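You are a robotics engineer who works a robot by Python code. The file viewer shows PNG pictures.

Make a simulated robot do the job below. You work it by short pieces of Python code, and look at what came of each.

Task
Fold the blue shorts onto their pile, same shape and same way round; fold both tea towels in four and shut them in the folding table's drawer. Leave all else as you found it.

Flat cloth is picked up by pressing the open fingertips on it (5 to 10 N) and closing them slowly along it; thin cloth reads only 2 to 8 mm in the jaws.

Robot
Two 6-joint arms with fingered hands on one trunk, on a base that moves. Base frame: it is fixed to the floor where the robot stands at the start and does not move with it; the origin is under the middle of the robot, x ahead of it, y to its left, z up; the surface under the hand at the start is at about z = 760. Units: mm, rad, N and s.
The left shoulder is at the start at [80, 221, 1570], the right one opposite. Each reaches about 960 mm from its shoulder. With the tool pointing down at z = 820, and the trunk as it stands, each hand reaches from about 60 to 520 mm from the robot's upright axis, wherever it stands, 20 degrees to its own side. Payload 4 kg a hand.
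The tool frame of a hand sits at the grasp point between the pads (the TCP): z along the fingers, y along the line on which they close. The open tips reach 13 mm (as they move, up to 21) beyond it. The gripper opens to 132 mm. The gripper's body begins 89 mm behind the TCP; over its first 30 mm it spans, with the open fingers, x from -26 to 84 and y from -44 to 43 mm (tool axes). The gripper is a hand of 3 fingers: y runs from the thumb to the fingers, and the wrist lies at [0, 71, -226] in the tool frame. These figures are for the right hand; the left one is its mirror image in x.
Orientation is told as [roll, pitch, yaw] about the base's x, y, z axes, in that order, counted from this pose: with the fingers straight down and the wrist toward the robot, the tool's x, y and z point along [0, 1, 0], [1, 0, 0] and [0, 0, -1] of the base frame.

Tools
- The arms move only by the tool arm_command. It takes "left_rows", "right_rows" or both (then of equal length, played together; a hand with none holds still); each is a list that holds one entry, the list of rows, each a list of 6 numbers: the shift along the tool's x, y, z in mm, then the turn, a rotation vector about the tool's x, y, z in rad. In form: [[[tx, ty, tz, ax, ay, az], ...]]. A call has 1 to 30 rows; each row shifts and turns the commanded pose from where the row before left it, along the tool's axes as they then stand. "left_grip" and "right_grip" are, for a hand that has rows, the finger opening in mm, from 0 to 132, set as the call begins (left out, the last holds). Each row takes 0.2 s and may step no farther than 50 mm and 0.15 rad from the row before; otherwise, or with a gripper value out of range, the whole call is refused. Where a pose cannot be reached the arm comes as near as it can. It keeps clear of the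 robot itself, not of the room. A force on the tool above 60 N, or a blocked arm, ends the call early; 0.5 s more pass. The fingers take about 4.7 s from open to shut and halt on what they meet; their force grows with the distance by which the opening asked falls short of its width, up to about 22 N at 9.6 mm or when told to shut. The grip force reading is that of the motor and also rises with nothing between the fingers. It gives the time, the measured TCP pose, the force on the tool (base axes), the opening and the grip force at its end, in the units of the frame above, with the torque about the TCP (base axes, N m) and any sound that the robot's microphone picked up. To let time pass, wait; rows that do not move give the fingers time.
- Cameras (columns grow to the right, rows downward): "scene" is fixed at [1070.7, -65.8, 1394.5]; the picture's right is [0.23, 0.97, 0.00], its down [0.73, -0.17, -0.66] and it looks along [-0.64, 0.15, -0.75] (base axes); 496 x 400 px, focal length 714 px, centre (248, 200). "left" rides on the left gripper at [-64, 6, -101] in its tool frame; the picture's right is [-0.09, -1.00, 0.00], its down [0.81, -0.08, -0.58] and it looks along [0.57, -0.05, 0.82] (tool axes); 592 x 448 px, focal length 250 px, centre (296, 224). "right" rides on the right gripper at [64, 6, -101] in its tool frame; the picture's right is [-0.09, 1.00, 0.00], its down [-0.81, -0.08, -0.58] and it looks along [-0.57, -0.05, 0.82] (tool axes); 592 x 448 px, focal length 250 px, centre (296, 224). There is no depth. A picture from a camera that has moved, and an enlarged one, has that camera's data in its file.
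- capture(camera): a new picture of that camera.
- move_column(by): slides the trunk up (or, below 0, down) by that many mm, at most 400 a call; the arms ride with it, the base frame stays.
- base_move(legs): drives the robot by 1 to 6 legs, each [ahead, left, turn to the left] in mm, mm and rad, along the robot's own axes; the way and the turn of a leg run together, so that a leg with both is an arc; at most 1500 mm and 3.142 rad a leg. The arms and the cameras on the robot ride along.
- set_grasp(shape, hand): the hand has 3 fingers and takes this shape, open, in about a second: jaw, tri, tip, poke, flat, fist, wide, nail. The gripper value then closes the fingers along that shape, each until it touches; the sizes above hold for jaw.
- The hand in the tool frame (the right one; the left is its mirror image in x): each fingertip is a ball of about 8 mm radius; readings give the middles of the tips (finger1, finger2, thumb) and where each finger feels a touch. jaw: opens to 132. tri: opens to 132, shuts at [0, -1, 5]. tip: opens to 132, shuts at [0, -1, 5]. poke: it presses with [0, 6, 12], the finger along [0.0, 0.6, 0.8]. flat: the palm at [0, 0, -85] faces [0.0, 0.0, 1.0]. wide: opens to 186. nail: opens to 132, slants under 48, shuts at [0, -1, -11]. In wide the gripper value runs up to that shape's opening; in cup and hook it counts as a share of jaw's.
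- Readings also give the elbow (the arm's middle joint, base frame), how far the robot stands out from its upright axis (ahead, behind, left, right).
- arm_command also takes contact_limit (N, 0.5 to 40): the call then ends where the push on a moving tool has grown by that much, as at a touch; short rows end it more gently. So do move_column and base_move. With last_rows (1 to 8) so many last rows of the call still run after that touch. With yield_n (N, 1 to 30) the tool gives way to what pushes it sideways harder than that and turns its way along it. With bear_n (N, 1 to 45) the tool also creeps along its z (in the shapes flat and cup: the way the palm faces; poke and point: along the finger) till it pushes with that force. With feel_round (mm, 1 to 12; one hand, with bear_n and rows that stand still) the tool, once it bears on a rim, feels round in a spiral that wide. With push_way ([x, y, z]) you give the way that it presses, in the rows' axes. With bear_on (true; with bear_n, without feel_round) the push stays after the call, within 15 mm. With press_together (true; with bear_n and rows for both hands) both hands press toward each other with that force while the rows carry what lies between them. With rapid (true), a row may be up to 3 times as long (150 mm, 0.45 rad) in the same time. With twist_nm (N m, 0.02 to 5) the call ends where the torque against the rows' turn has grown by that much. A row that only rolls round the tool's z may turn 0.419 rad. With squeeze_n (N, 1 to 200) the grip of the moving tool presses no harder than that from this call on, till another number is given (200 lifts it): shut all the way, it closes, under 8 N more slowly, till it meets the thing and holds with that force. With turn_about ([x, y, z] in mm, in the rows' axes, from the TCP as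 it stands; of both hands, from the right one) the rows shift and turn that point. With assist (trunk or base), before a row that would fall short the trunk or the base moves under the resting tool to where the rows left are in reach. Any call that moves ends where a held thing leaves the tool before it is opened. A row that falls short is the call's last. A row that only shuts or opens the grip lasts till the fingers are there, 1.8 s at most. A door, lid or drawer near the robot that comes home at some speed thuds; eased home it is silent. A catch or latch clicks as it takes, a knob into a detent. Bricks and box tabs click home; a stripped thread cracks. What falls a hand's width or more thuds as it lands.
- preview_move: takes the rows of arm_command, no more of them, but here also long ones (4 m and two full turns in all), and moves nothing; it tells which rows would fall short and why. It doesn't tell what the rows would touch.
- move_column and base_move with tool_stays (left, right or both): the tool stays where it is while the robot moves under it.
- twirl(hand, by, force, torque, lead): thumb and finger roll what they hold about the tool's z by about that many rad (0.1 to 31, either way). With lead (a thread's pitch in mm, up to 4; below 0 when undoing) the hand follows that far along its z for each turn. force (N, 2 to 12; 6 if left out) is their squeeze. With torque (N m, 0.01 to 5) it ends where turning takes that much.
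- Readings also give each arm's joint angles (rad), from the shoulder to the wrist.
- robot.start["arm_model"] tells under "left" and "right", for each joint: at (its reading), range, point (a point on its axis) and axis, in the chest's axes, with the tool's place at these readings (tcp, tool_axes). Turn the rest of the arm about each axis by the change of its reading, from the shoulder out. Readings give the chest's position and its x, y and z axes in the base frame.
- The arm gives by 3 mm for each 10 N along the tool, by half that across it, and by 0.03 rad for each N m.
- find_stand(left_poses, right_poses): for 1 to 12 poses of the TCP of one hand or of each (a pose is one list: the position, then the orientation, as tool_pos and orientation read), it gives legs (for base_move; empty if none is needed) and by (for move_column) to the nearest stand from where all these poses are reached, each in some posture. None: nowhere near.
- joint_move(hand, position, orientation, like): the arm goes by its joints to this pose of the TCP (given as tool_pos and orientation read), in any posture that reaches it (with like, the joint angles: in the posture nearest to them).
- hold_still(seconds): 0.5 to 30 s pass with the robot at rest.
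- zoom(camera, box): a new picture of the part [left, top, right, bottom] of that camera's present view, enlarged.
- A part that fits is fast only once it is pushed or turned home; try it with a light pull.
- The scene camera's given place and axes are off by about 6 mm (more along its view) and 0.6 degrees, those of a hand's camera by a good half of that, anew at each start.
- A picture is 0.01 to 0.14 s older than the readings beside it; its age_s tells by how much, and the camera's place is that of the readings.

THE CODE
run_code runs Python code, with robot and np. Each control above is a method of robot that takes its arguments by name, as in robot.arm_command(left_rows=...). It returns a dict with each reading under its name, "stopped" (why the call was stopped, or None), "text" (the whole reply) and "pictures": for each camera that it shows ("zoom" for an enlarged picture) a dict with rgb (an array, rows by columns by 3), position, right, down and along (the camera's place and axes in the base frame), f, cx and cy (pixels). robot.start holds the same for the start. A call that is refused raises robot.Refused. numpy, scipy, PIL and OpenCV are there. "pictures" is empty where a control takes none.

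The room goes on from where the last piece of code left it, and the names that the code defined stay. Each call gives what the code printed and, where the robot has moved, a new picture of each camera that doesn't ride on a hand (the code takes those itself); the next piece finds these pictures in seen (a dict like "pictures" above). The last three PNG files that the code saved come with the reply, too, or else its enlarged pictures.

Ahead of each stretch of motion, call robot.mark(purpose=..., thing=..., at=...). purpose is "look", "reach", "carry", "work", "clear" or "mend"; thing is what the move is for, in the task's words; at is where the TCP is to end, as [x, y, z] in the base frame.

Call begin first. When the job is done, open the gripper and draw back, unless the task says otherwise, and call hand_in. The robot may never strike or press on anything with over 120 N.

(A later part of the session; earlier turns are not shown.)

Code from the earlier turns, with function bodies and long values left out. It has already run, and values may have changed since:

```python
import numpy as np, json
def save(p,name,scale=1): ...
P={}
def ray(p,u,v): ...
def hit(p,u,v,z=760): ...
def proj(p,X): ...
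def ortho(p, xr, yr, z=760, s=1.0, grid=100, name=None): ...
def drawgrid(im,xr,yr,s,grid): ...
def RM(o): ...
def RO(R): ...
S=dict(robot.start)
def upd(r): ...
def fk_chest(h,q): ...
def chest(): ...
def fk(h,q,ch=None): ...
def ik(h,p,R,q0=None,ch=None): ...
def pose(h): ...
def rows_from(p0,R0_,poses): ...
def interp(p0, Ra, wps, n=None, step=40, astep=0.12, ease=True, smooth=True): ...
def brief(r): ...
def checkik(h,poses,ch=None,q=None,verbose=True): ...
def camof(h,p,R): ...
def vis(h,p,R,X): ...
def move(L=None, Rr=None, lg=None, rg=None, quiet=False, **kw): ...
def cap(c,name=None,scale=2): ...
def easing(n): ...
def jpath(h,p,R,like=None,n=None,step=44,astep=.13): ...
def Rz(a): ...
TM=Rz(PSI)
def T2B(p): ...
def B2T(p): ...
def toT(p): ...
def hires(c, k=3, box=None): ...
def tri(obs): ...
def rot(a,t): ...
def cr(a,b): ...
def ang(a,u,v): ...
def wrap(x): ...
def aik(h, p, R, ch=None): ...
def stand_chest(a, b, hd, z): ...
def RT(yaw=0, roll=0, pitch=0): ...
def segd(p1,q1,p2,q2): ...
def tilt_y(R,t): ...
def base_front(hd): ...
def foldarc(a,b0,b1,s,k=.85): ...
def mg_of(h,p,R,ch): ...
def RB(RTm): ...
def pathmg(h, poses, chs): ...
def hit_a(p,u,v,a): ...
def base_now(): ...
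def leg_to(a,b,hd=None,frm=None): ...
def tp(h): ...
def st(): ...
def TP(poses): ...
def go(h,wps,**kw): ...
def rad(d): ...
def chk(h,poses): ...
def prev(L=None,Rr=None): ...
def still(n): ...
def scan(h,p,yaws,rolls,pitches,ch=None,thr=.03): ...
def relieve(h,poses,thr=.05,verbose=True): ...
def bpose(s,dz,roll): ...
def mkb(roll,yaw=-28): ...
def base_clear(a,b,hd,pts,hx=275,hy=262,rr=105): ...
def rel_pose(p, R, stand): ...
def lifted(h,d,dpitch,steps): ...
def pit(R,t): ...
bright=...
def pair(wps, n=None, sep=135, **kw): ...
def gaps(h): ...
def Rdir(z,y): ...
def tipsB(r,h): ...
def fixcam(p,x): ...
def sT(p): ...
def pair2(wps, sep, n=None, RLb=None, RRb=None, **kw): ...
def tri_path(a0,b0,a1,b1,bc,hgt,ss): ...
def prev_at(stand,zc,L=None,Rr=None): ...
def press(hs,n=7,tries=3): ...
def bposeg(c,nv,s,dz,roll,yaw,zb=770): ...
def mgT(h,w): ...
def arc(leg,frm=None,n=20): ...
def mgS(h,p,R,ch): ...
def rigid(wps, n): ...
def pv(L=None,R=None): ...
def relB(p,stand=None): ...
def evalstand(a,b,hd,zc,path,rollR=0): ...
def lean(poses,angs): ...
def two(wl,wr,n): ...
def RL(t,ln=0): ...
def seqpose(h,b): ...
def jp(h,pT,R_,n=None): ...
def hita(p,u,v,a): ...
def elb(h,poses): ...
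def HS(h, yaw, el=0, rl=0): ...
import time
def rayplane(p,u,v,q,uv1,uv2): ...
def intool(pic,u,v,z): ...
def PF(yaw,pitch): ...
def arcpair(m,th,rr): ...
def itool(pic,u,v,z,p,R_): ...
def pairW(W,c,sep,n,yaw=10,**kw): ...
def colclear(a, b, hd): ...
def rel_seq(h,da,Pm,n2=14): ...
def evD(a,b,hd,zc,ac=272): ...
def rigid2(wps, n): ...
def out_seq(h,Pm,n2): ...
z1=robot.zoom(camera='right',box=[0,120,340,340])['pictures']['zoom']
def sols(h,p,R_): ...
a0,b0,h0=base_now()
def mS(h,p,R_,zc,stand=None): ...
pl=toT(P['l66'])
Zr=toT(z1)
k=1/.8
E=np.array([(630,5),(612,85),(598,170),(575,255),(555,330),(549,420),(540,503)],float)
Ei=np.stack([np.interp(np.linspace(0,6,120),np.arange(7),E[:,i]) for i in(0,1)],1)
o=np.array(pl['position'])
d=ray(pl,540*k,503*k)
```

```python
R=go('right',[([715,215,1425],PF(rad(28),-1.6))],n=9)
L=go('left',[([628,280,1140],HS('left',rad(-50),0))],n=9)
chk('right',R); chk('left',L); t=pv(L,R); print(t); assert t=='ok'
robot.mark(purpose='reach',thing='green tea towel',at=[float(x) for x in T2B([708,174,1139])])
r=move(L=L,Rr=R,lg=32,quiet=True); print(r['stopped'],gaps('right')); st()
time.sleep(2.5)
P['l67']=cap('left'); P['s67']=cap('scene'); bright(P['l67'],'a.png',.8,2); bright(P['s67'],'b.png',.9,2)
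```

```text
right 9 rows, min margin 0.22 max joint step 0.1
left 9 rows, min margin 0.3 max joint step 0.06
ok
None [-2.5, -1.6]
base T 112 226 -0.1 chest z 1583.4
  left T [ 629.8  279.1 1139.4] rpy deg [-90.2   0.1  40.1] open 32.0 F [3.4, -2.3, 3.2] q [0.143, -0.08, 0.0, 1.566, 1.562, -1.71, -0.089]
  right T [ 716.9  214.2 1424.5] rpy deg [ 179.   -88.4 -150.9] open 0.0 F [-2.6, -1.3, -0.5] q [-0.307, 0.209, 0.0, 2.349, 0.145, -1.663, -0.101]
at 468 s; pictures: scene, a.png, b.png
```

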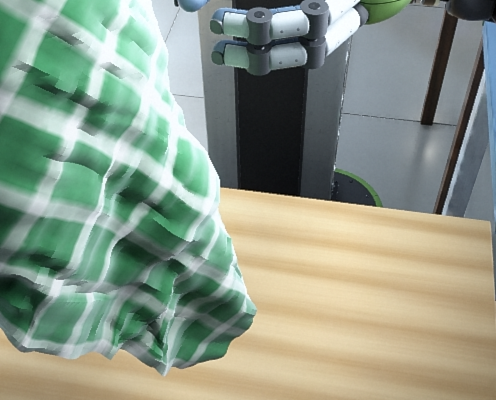

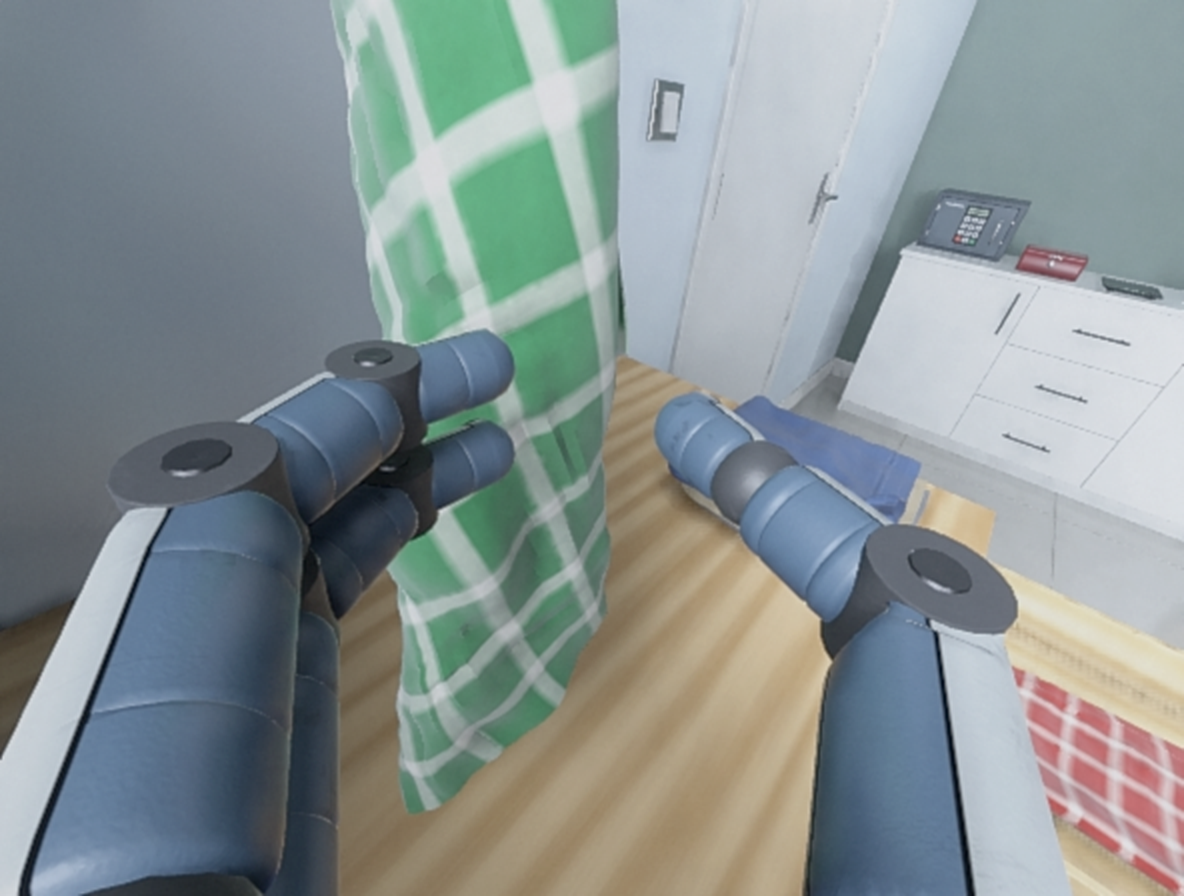

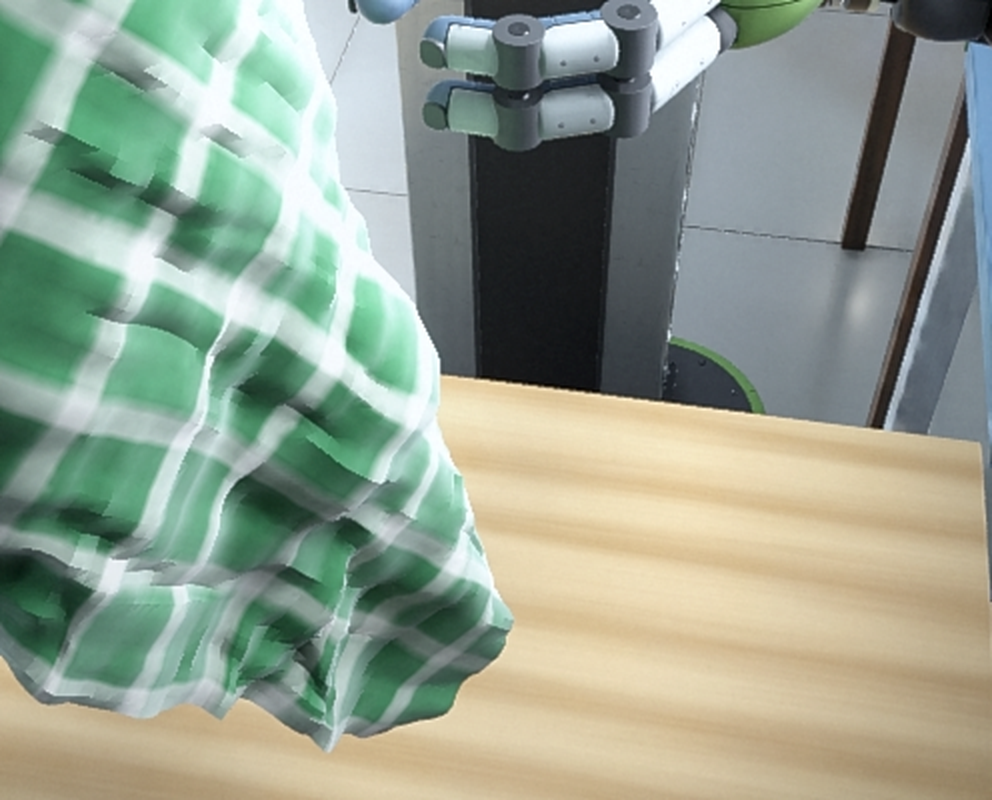

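```python
def in_towel(pic,tcp,H):
    q=dict(toT(pic)); M=Rz(-H); q['position']=M@(np.array(q['position'])-tcp)
    for k_ in('right','down','along'): q[k_]=M@np.array(q[k_])
    return q
z1=robot.zoom(camera='left',box=[270,100,370,200])['pictures']['zoom']; bright(z1,'a.png',.8,1.5)
A1=in_towel(P['l66'],np.array([721.2,174.4,1425.5]),rad(-10)); A2=in_towel(P['l67'],np.array([716.9,214.2,1424.5]),rad(28))
k=1/.8
print('fold bottom',tri([(A1,627*k,527*k),(A2,623/2,328/2)]))
print('cross1',tri([(A1,478*k,362*k),(A2,558/2,105/2)]))
print('cross2',tri([(A1,497*k,510*k),(A2,597/2,272/2)]))
print('cross3',tri([(A1,365*k,410*k),(A2,428/2,162/2)]))
o=np.array(A1['position']); d=ray(A1,540*k,503*k); print(o,d,[(o+d*t).round() for t in(320,350,380,410)])
z2=robot.zoom(camera='right',box=[0,130,240,310])['pictures']['zoom']; bright(z2,'b.png',.7,2)
```

```text
fold bottom (array([ -36.22683252,  -47.14319296, -314.40959866]), [0.0, 0.0])
cross1 (array([ -12.00142078,   12.21163373, -242.769459  ]), [20.6, 20.6])
cross2 (array([ -27.04339252,   -0.79987108, -294.1952359 ]), [18.0, 18.0])
cross3 (array([  21.83412507,   37.94705021, -261.85320124]), [21.8, 21.8])
[-308.57707078  168.70409213 -268.2       ] [ 0.83379606 -0.5391039  -0.11895847] [array([ -42.,   -4., -306.]), array([ -17.,  -20., -310.]), array([   8.,  -36., -313.]), array([  33.,  -52., -317.])]
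at 468 s; pictures: a.png, b.png
```

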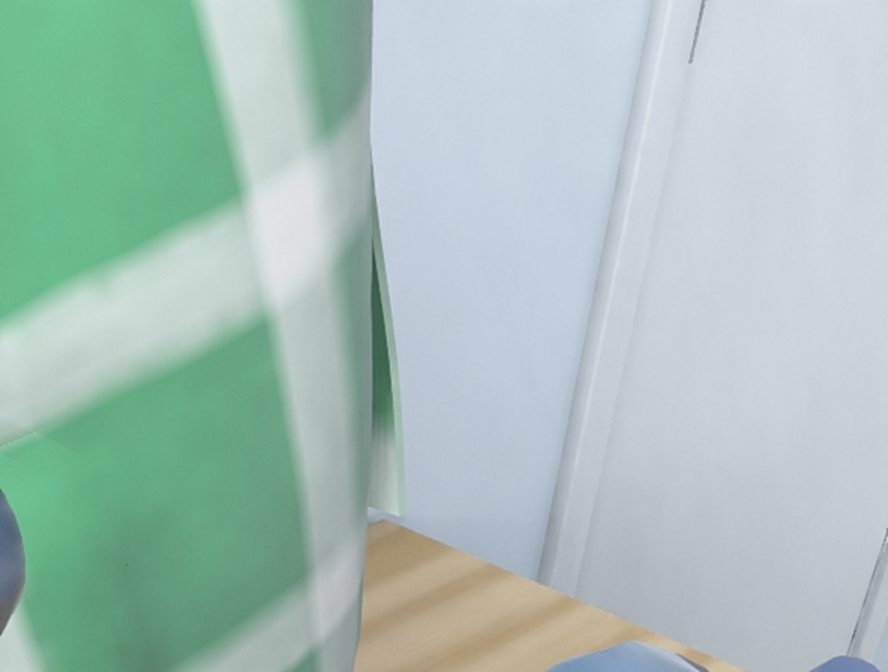

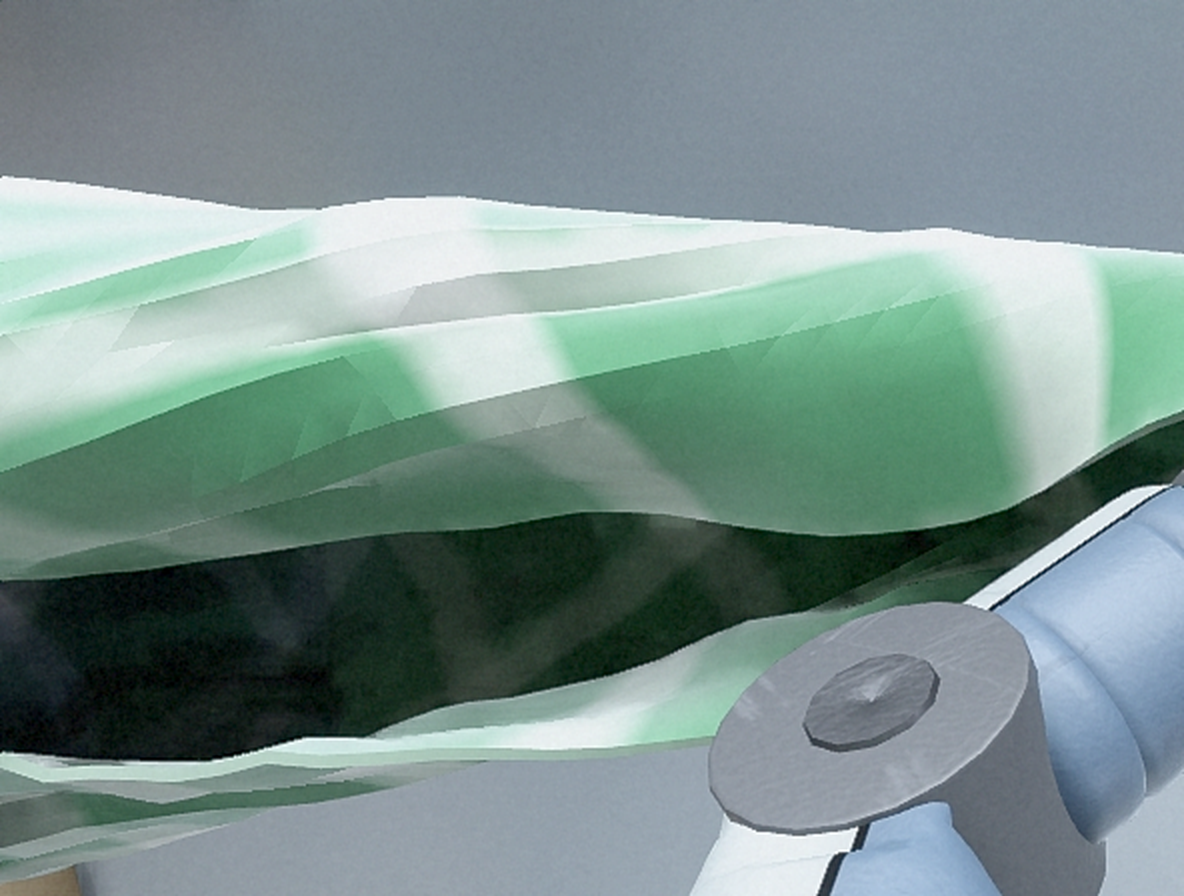

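```python
A3=in_towel(z1,np.array([716.9,214.2,1424.5]),rad(28))
Bc,e=tri([(A1,540*k,503*k),(A3,403/1.5,516/1.5)]); print('corner',Bc,e)
print('panel silhouette',tri([(A1,545*k,480*k),(A3,368/1.5,120/1.5)]))
for a_,b_ in[((478,362),(545,100)),((497,510),(597,272)),((455,208),(558,105)),((478,362),(597,272)),((365,410),(478,320)),((497,510),(600,400))]:
    print(a_,b_,tri([(A1,a_[0]*k,a_[1]*k),(A2,b_[0]/2,b_[1]/2)]))
print(A2['position'],ray(A3,403/1.5,516/1.5))
```

```text
corner [ -44.96523507   -1.27806969 -306.62471807] [0.9, 0.9]
panel silhouette (array([ -31.62711689,  -14.60765519, -282.17426131]), [17.9, 17.9])
(478, 362) (545, 100) (array([  -6.98879934,    9.69965515, -242.27994207]), [21.0, 21.0])
(497, 510) (597, 272) (array([ -27.04339252,   -0.79987108, -294.1952359 ]), [18.0, 18.0])
(455, 208) (558, 105) (array([ -18.44975068,   32.70723545, -221.05436071]), [0.9, 0.9])
(478, 362) (597, 272) (array([ -33.17265796,   24.97684276, -265.87709019]), [2.3, 2.3])
(365, 410) (478, 320) (array([   1.39630099,   48.77386109, -282.69886582]), [0.2, 0.2])
(497, 510) (600, 400) (array([ -39.10810272,   15.38945445, -315.32184788]), [6.9, 6.9])
[ -63.33668587  198.71025445 -219.5       ] [ 0.08449711 -0.91182351 -0.40179363]
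at 468 s; pictures: none, as the robot has not moved
```

```python
H=rad(-12); Bt=np.array([716,215,1424.5])+Rz(H)@Bc; Q=HS('left',rad(-33),0); print(Bt)
Ps=Bt+[0,0,22]-58*Q[:,2]-11*Q[:,1]
R=go('right',[([716,215,1424.5],PF(H,-1.6))],n=9)
L=go('left',[(Ps+[-8,18,0],HS('left',rad(-40),0)),(Ps,Q)],n=9)
chk('right',R); chk('left',L); t=pv(L,R); print(t,Ps); assert t=='ok'
robot.mark(purpose='reach',thing='green tea towel',at=[float(x) for x in T2B(Bt+[18,-12,22])])
r=move(L=L,Rr=R,quiet=True); print(r['stopped'],gaps('right')); st()
time.sleep(2.8)
P['l68']=cap('left'); bright(P['l68'],'a.png',.8,1.6)
z1=robot.zoom(camera='left',box=[200,90,420,290])['pictures']['zoom']; bright(z1,'b.png',.8,2)
```

```text
[ 671.75163757  223.09865725 1117.87528193]
right 9 rows, min margin 0.22 max joint step 0.12
left 9 rows, min margin 0.32 max joint step 0.08
ok [ 617.11771524  245.46234503 1139.87528193]
None [-1.1, -2.7]
base T 112 226 -0.1 chest z 1583.4
  left T [ 617.   246.4 1139.8] rpy deg [-89.8   0.   56.7] open 32.0 F [3.3, -1.2, 2.7] q [-0.07, -0.274, 0.0, 1.747, 1.604, -1.211, -0.103]
  right T [ 716.   215.  1424.4] rpy deg [175.6 -88.1 172.3] open 0.0 F [-1.3, -1.6, -0.1] q [-0.712, 0.319, 0.0, 2.169, -0.693, -1.772, 0.518]
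at 472 s; pictures: scene, a.png, b.png
```

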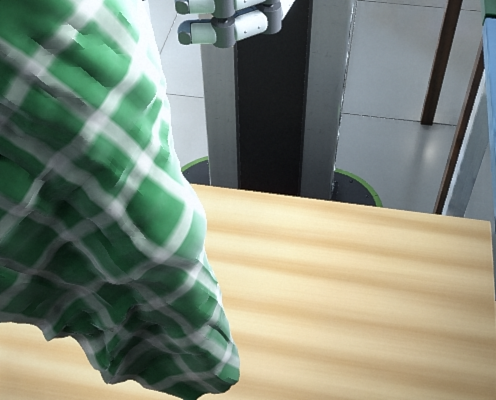

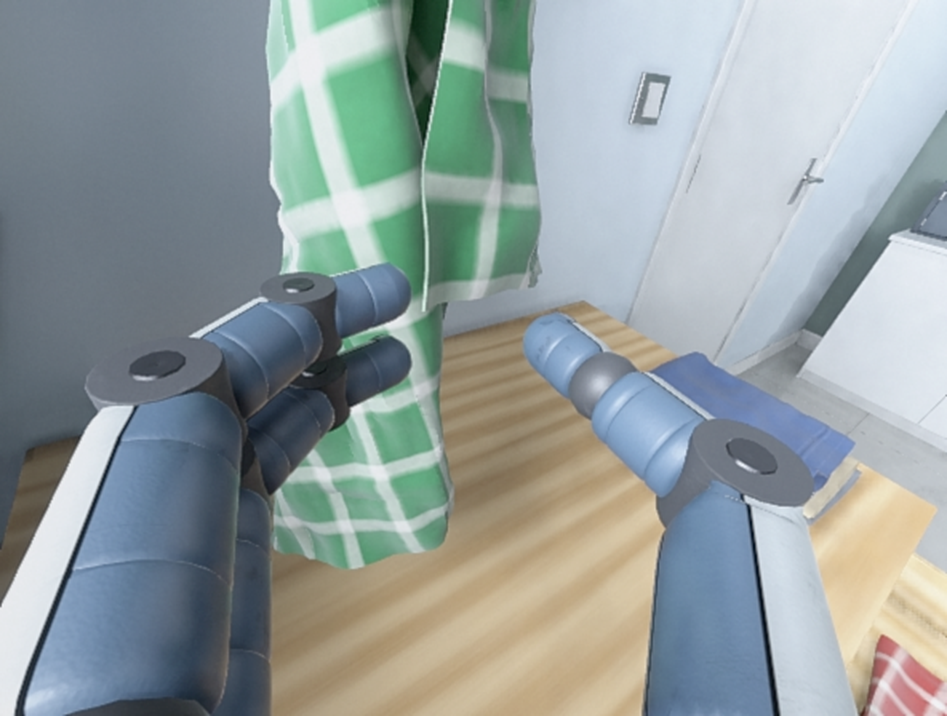

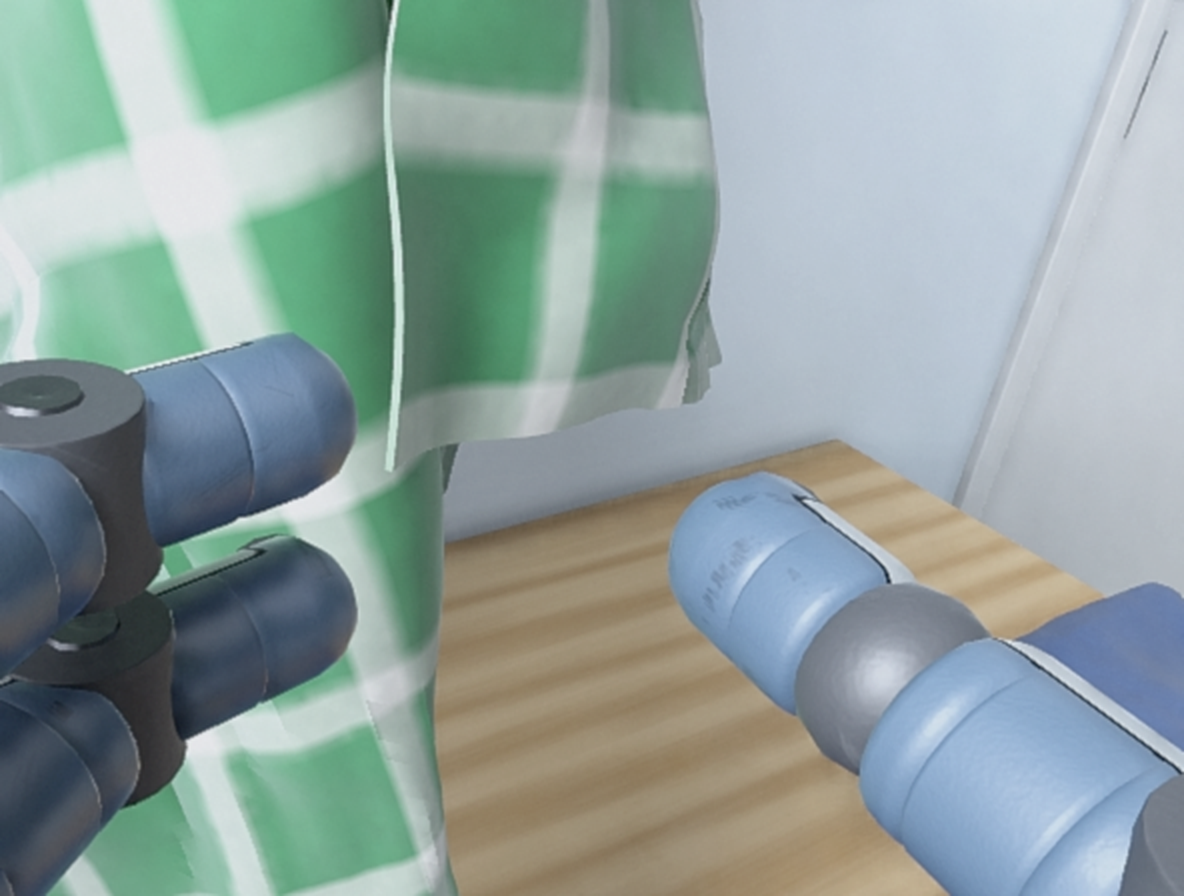

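```python
pr_,_=tp('right'); A4=in_towel(z1,pr_,H); p,R_=tp('left')
def tl(X): return (R_.T@(pr_+Rz(H)@X-p)).round(1)
X,e=tri([(A1,540*k,503*k),(A3,403/1.5,516/1.5),(A4,390/2,470/2)]); print('corner',X.round(1),e,tl(X))
X,e=tri([(A3,403/1.5,516/1.5),(A4,390/2,470/2)]); print('corner',X.round(1),e,tl(X))
X,e=tri([(A1,593*k,515*k),(A4,548/2,433/2)]); print('stripe',X.round(1),e,tl(X))
X,e=tri([(A1,553*k,352*k),(A4,388/2,115/2)]); print('edge at stripe',X.round(1),e,tl(X))
X,e=tri([(A1,478*k,362*k),(A4,185/2,190/2),(A2,597/2,272/2)]); print('panel',X.round(1),e,tl(X))
Z4=toT(z1)
for z in(50,58,66): print(z,itool(Z4,390/2,470/2,z,p,R_).round(1),itool(Z4,400/2,340/2,z,p,R_).round(1),itool(Z4,388/2,115/2,z,p,R_).round(1),itool(Z4,548/2,433/2,z+22,p,R_).round(1),itool(Z4,442/2,500/2,z+25,p,R_).round(1))
```

```text
corner [ -46.6    4.1 -305.3] [4.0, 1.3, 3.4] [20.5 15.  55. ]
corner [ -45.9    7.3 -304.6] [0.8, 0.8] [19.8 18.2 54.6]
stripe [ -38.1  -25.9 -308.5] [3.2, 3.2] [23.6 -9.9 73.9]
edge at stripe [ -43.5    5.8 -256.2] [3.5, 3.5] [-28.7  17.6  57.2]
panel [ -35.6   30.6 -265.1] [4.8, 3.4, 2.4] [-19.7  43.6  55.6]
50 [18.2 17.9 50. ] [-2.9 16.9 50. ] [-32.9  19.2  50. ] [20.7 -7.  72. ] [37.3 10.6 75. ]
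58 [22.6 18.7 58. ] [ 0.4 17.6 58. ] [-31.2  20.   58. ] [24.7 -7.5 80. ] [42.  10.9 83. ]
66 [27.  19.4 66. ] [ 3.7 18.2 66. ] [-29.4  20.7  66. ] [28.6 -8.1 88. ] [46.6 11.2 91. ]
at 472 s; pictures: none, as the robot has not moved
```

```python
L=go('left',[(p+R_@np.array([-1,5,30]),R_),(p+R_@np.array([-1,5,65]),R_)],n=7)
robot.mark(purpose='reach',thing='green tea towel',at=[float(x) for x in L[-1][0]])
r=move(L=L,quiet=True); print(r['stopped'])
z1=robot.zoom(camera='left',box=[190,130,410,320])['pictures']['zoom']; bright(z1,'b.png',.8,1.8); p4,R4=tp('left'); Z4=toT(z1)
```

```text
None
at 474 s; pictures: scene, b.png
```

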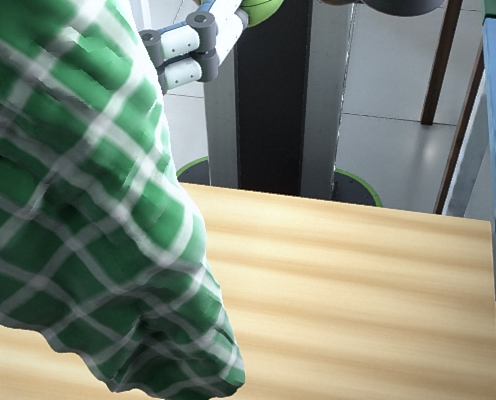

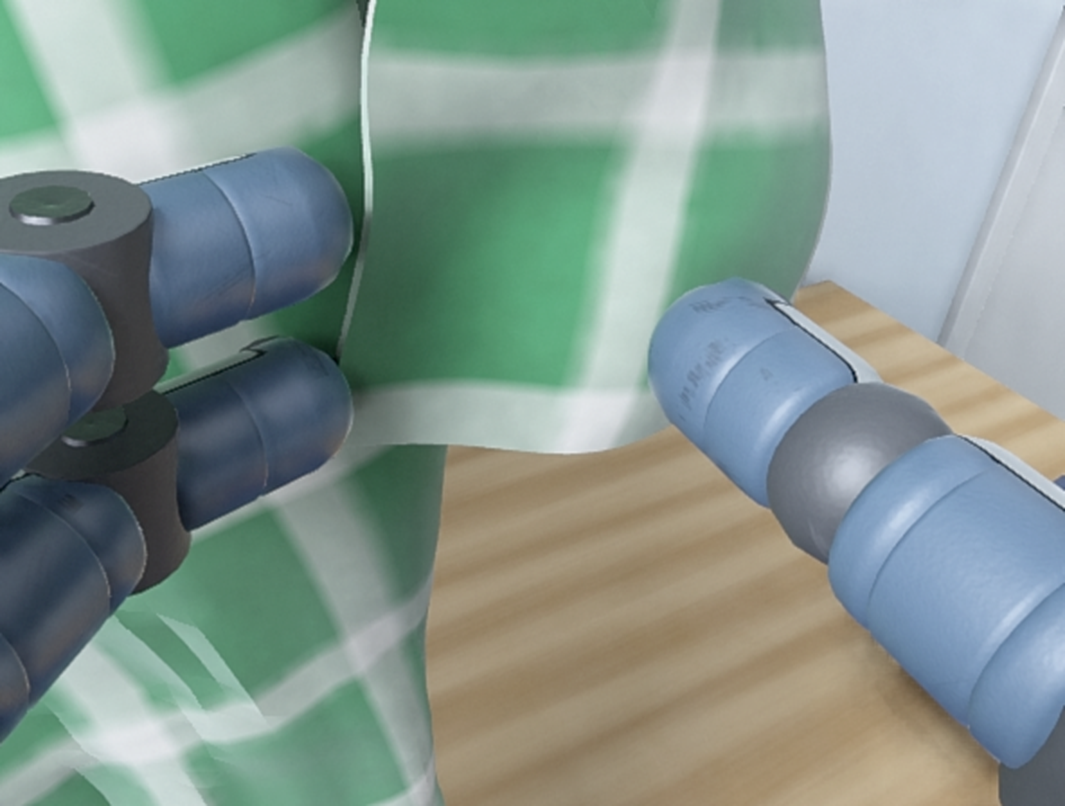

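```python
L=go('left',[(p4+R4@np.array([0,11,-2]),R4)],n=3)
r=move(L=L,lg=38,quiet=True); print(r['stopped']); time.sleep(.5)
z1=robot.zoom(camera='left',box=[190,130,410,320])['pictures']['zoom']; bright(z1,'b.png',.8,1.8); p4,R4=tp('left'); Z4=toT(z1)
```

```text
None
at 477 s; pictures: scene, b.png
```

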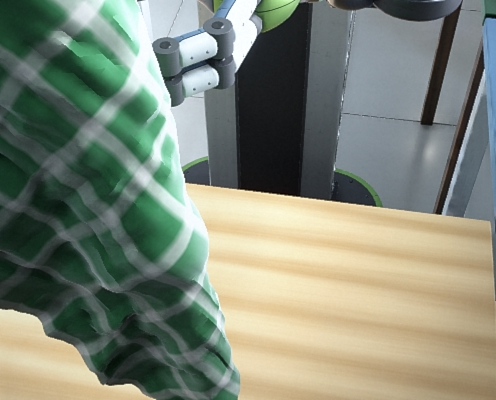

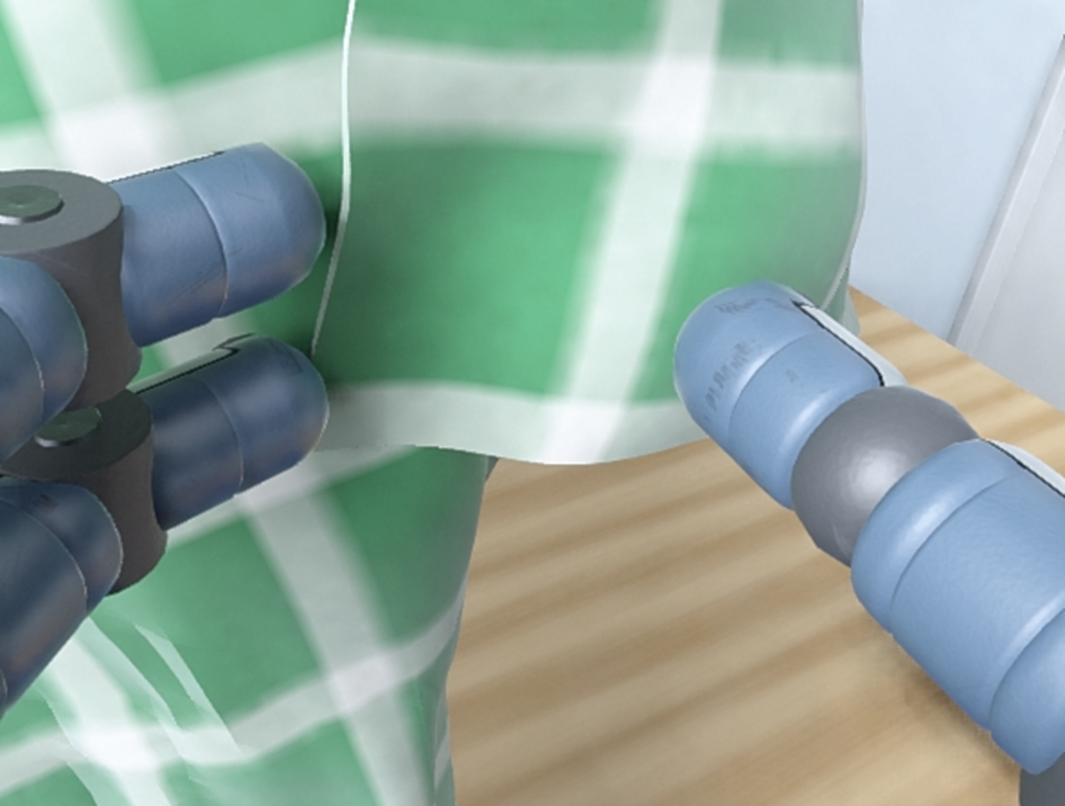

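```python
L=go('left',[(p4+R4@np.array([0,-2,-22]),R4),(p4+R4@np.array([0,-6,-32]),R4)],n=4)
robot.mark(purpose='mend',thing='green tea towel',at=[float(x) for x in L[-1][0]])
r=move(L=L,quiet=True); print(r['stopped']); time.sleep(2.5)
z1=robot.zoom(camera='left',box=[190,110,410,300])['pictures']['zoom']; bright(z1,'b.png',.8,1.8); p5,R5=tp('left'); Z5=toT(z1); print(R_.T@(p5-p))
```

```text
None
[-0.41994239  9.77434195 31.59360517]
at 481 s; pictures: scene, b.png
```

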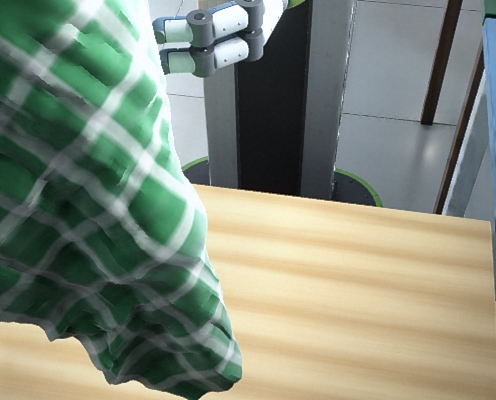

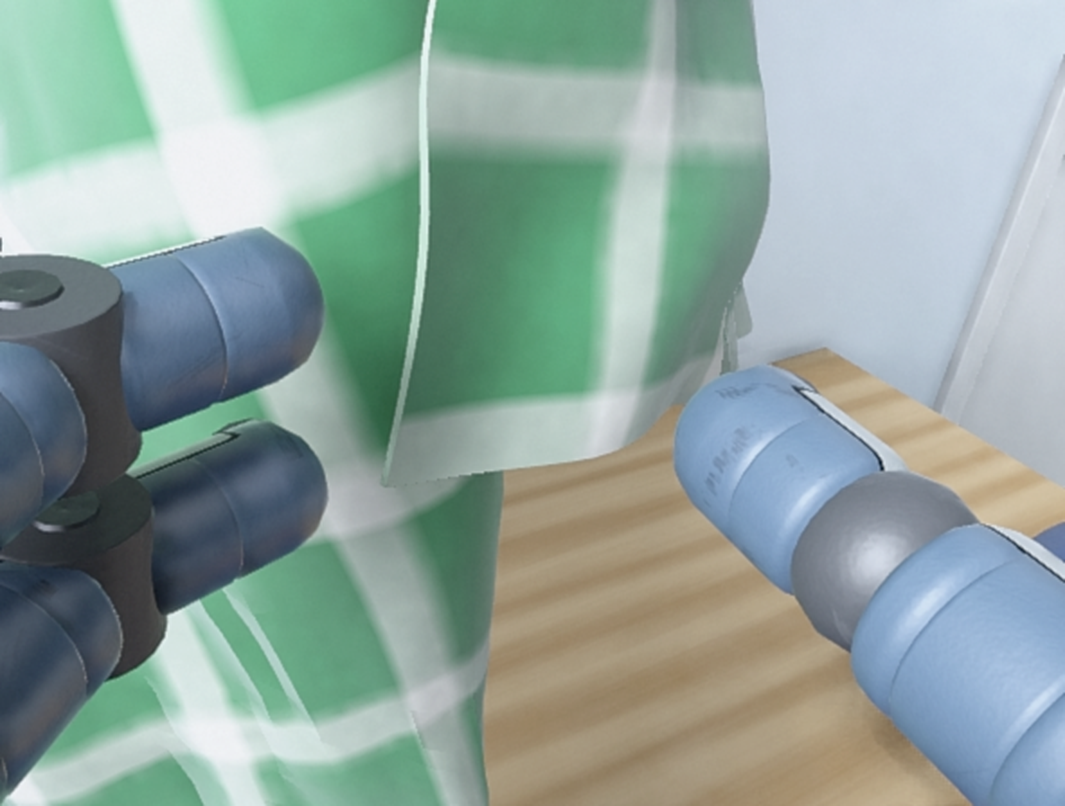

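```python
P['l69']=hires('left',2,box=[170,0,420,260]); bright(P['l69'],'a.png',.8,.9)
A5=in_towel(P['l69'],pr_,H); A6=in_towel(P['l68'],pr_,H)
def tl5(X): return (R5.T@(pr_+Rz(H)@X-p5)).round(1)
X,e=tri([(A1,594*k,190*k),(A6,446/1.6,35/1.6)]); print('edge stripe2',X.round(1),e,tl5(X))
X,e=tri([(A1,553*k,352*k),(A6,423/1.6,187/1.6)]); print('edge stripe1',X.round(1),e,tl5(X))
for z in(15,25,35): print(z,itool(Z5,385/1.8,485/1.8,z,p5,R5).round(1),itool(Z5,425/1.8,100/1.8,z,p5,R5).round(1),itool(Z5,420/1.8,300/1.8,z,p5,R5).round(1))
print(P['l69']['rgb'].shape)
```

```text
edge stripe2 [ -43.7    0.5 -211.5] [2.7, 2.7] [-72.9   2.8  27.1]
edge stripe1 [ -44.5    6.3 -256.4] [3.2, 3.2] [-28.    7.9  24.5]
15 [17.8 14.9 15. ] [-33.5  11.6  15. ] [-9.9 11.2 15. ]
25 [25.  15.7 25. ] [-30.7  12.2  25. ] [-5.1 11.8 25. ]
35 [32.1 16.6 35. ] [-27.9  12.7  35. ] [-0.3 12.3 35. ]
(1231, 1184, 3)
at 484 s; pictures: a.png
```

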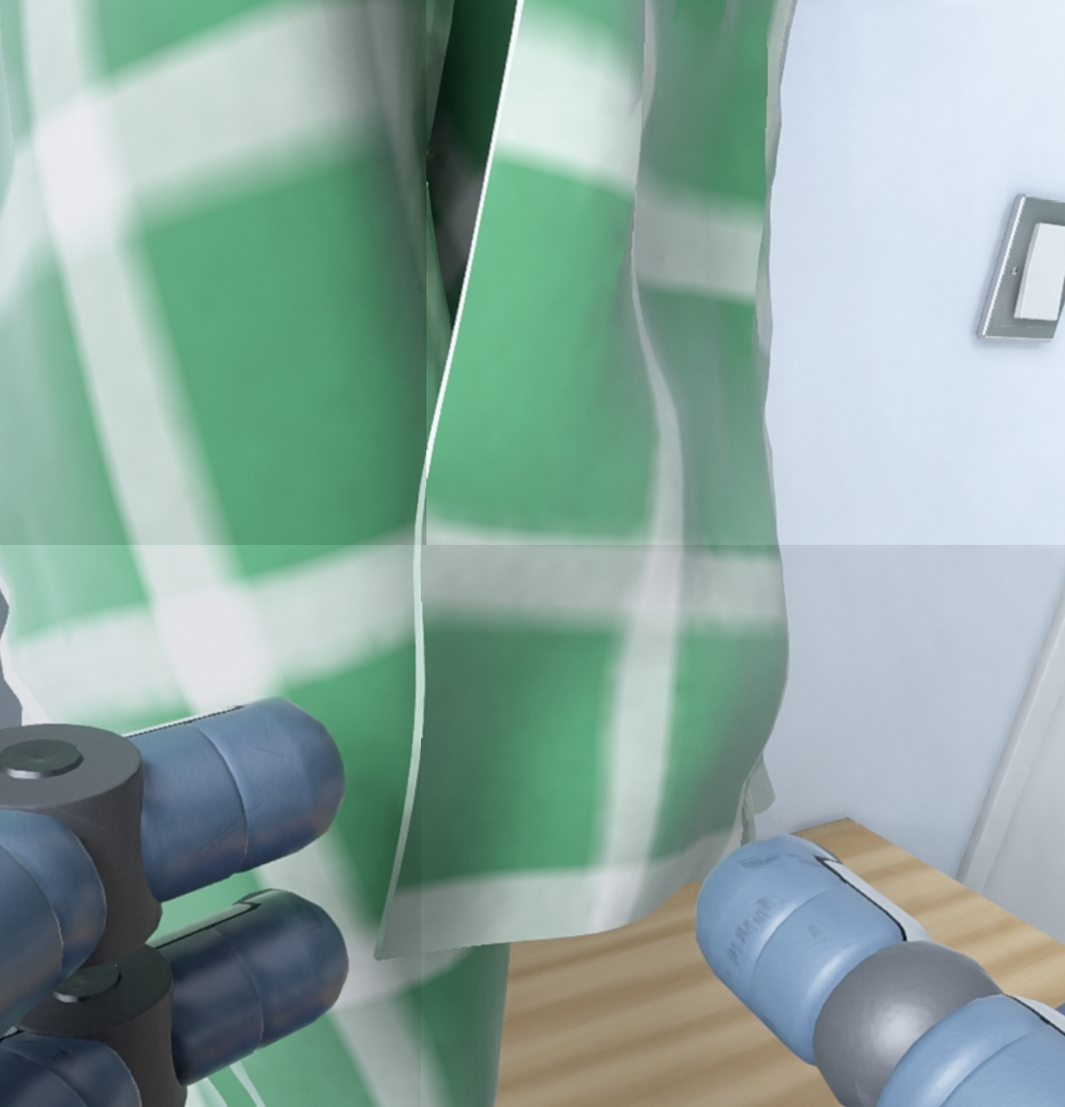

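```python
w=[(-55,-7,2),(-74,-10,12),(-74,-11,24),(-74,-18,39)]
L=go('left',[(p5+R5@np.array(x,float),R5) for x in w],n=11); chk('left',L); t=pv(L,None); print(t); assert t=='ok'
robot.mark(purpose='reach',thing='green tea towel',at=[float(x) for x in L[-1][0]])
r=move(L=L,quiet=True); print(r['stopped'])
z1=robot.zoom(camera='left',box=[180,110,420,350])['pictures']['zoom']; bright(z1,'b.png',.8,1.8); p6,R6=tp('left'); Z6=toT(z1)
```

```text
left 11 rows, min margin 0.69 max joint step 0.04
ok
None
at 487 s; pictures: scene, b.png
```

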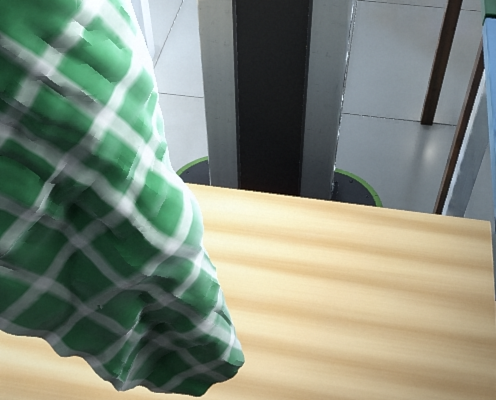

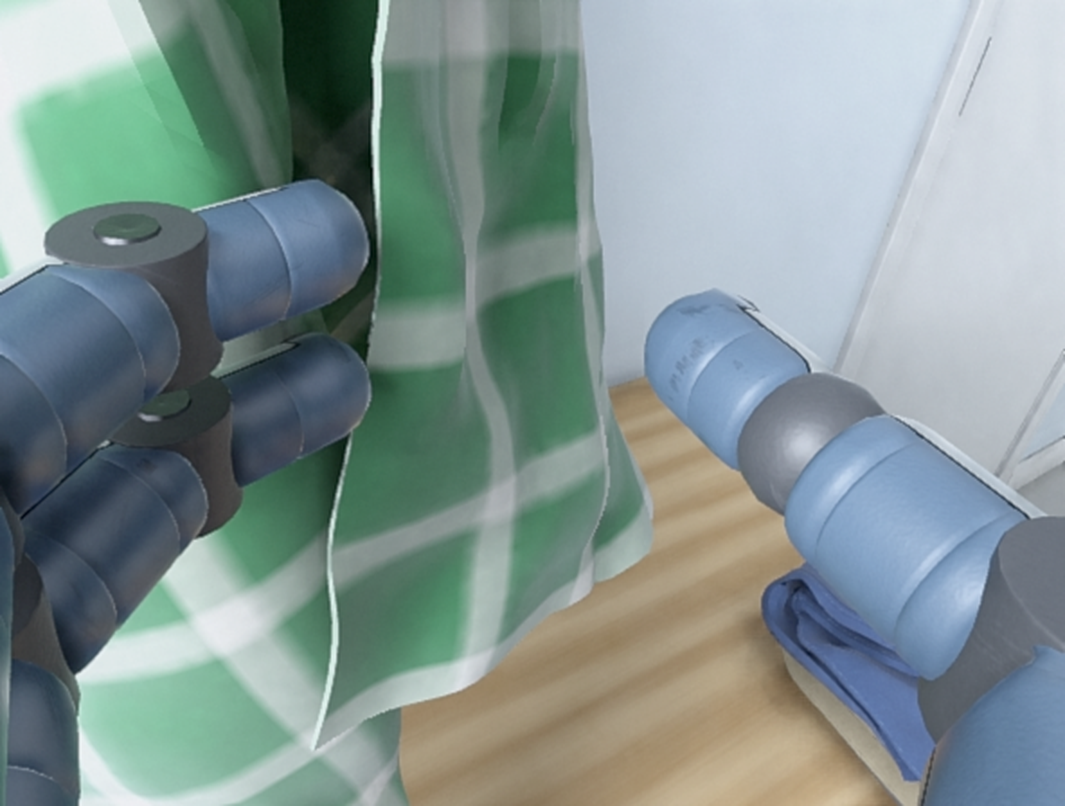

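```python
for z in(-5,0,5,10,15,20):
    c0=itool(Z6,316/1.8,750/1.8,z,p6,R6); s1=itool(Z6,330/1.8,570/1.8,z,p6,R6); s2=itool(Z6,372/1.8,340/1.8,z,p6,R6); s3=itool(Z6,380/1.8,25/1.8,z,p6,R6)
    print(z,c0.round(1),s1.round(1),s2.round(1),s3.round(1))
print(S['left_fingertips'], R5.T@(p6-p5))
```

```text
-5 [96.8 31.3 -5. ] [43.  26.5 -5. ] [-3.2 19.1 -5. ] [-43.9  17.8  -5. ]
0 [105.1  32.7   0. ] [48.6 27.6  0. ] [-0.  19.8  0. ] [-42.8  18.5   0. ]
5 [113.5  34.1   5. ] [54.2 28.7  5. ] [ 3.2 20.5  5. ] [-41.6  19.1   5. ]
10 [121.9  35.4  10. ] [59.8 29.8 10. ] [ 6.4 21.3 10. ] [-40.5  19.8  10. ]
15 [130.2  36.8  15. ] [65.4 30.9 15. ] [ 9.7 22.  15. ] [-39.4  20.5  15. ]
20 [138.6  38.1  20. ] [71. 32. 20.] [12.9 22.7 20. ] [-38.3  21.2  20. ]
[[-12.4, 27.0, 5.6], [12.2, 27.8, 5.1], [0.5, -28.0, 3.7]] [-74.3474566  -18.50478842  38.70088503]
at 487 s; pictures: none, as the robot has not moved
```

```python
w=[(0,4,0),(0,4,14)]
L=go('left',[(p6+R6@np.array(x,float),R6) for x in w],n=4,smooth=False,ease=False)
r=move(L=L,quiet=True); print(r['stopped'])
z1=robot.zoom(camera='left',box=[180,130,420,370])['pictures']['zoom']; bright(z1,'b.png',.8,1.8); p7,R7=tp('left'); Z7=toT(z1)
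```

```text
None
at 491 s; pictures: scene, b.png
```

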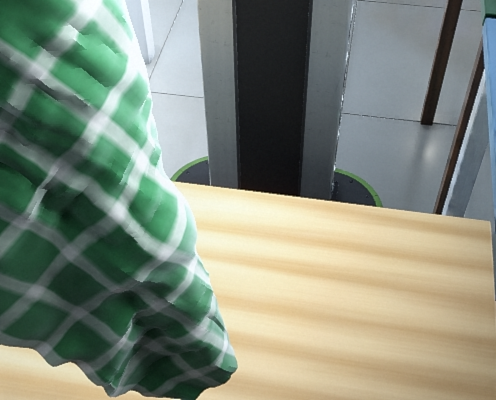

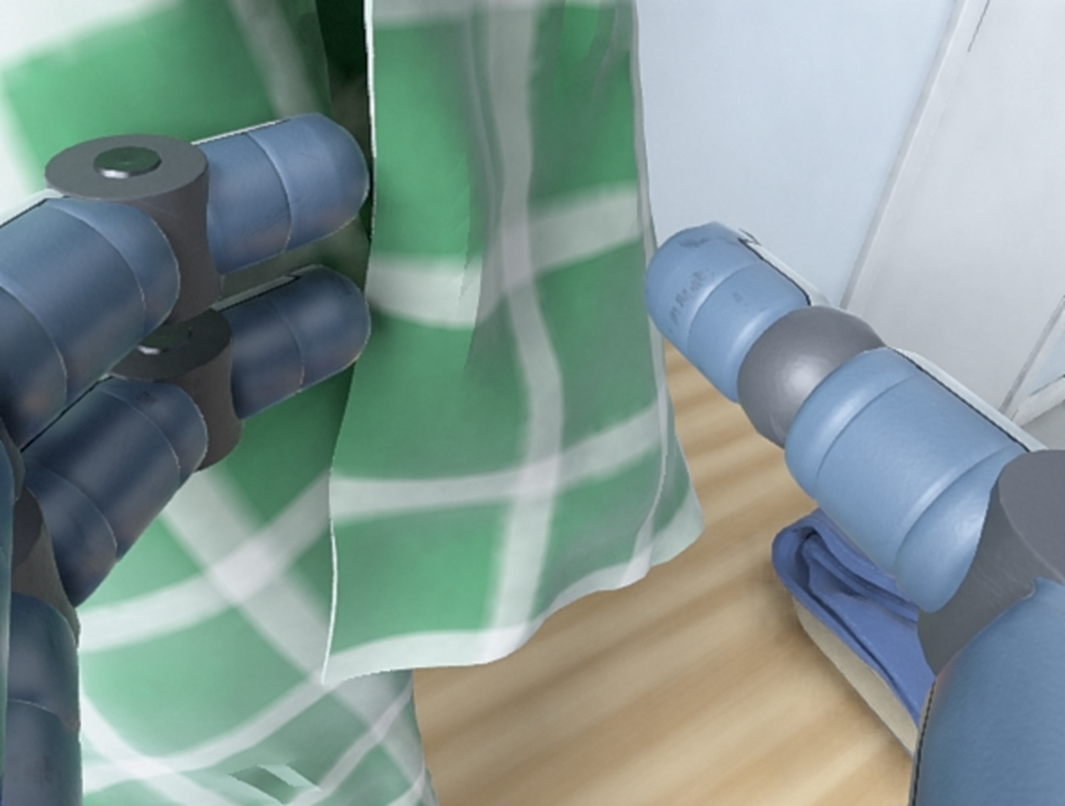

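```python
p,R_=tp('left')
L=go('left',[(p-60*R_[:,2],R_),([545,300,1060],HS('left',rad(-33),rad(-10))),([500,285,930],HS('left',rad(-33),rad(-20)))],n=24)
R=TP([tp('right')]*3)+go('right',[([800,262,1340],PF(rad(-12),-1.55)),([785,252,1262],PF(rad(-12),-1.52)),([725,222,1215],PF(rad(-12),-1.5)),([640,185,1200],PF(rad(-12),-1.5))],n=21)
chk('left',L);chk('right',R); t=pv(L,R); print(t); assert t=='ok'
robot.mark(purpose='mend',thing='green tea towel',at=[float(x) for x in R[-1][0]])
r=move(L=L,Rr=R,lg=44,quiet=True); print(r['stopped'],gaps('right')); st()
time.sleep(1.5)
P['l70']=cap('left'); P['s70']=cap('scene'); bright(P['l70'],'a.png',.8,2); bright(P['s70'],'b.png',.9,2)
```

```text
left 24 rows, min margin 0.59 max joint step 0.05
right 24 rows, min margin 0.24 max joint step 0.08
ok
None [-1.1, -2.1]
base T 112 226 -0.1 chest z 1583.4
  left T [500.6 284.9 929.9] rpy deg [-69.9  -0.2  57.1] open 43.2 F [2.7, -1.2, 2.6] q [0.068, -0.38, 0.0, 1.393, 1.442, -1.262, -0.283]
  right T [ 639.4  185.2 1200.3] rpy deg [ -1. -86. -11.] open 0.0 F [-0.9, -1.1, -0.4] q [-0.777, -0.138, 0.0, 2.054, -0.651, -1.433, 0.913]
at 499 s; pictures: scene, a.png, b.png
```

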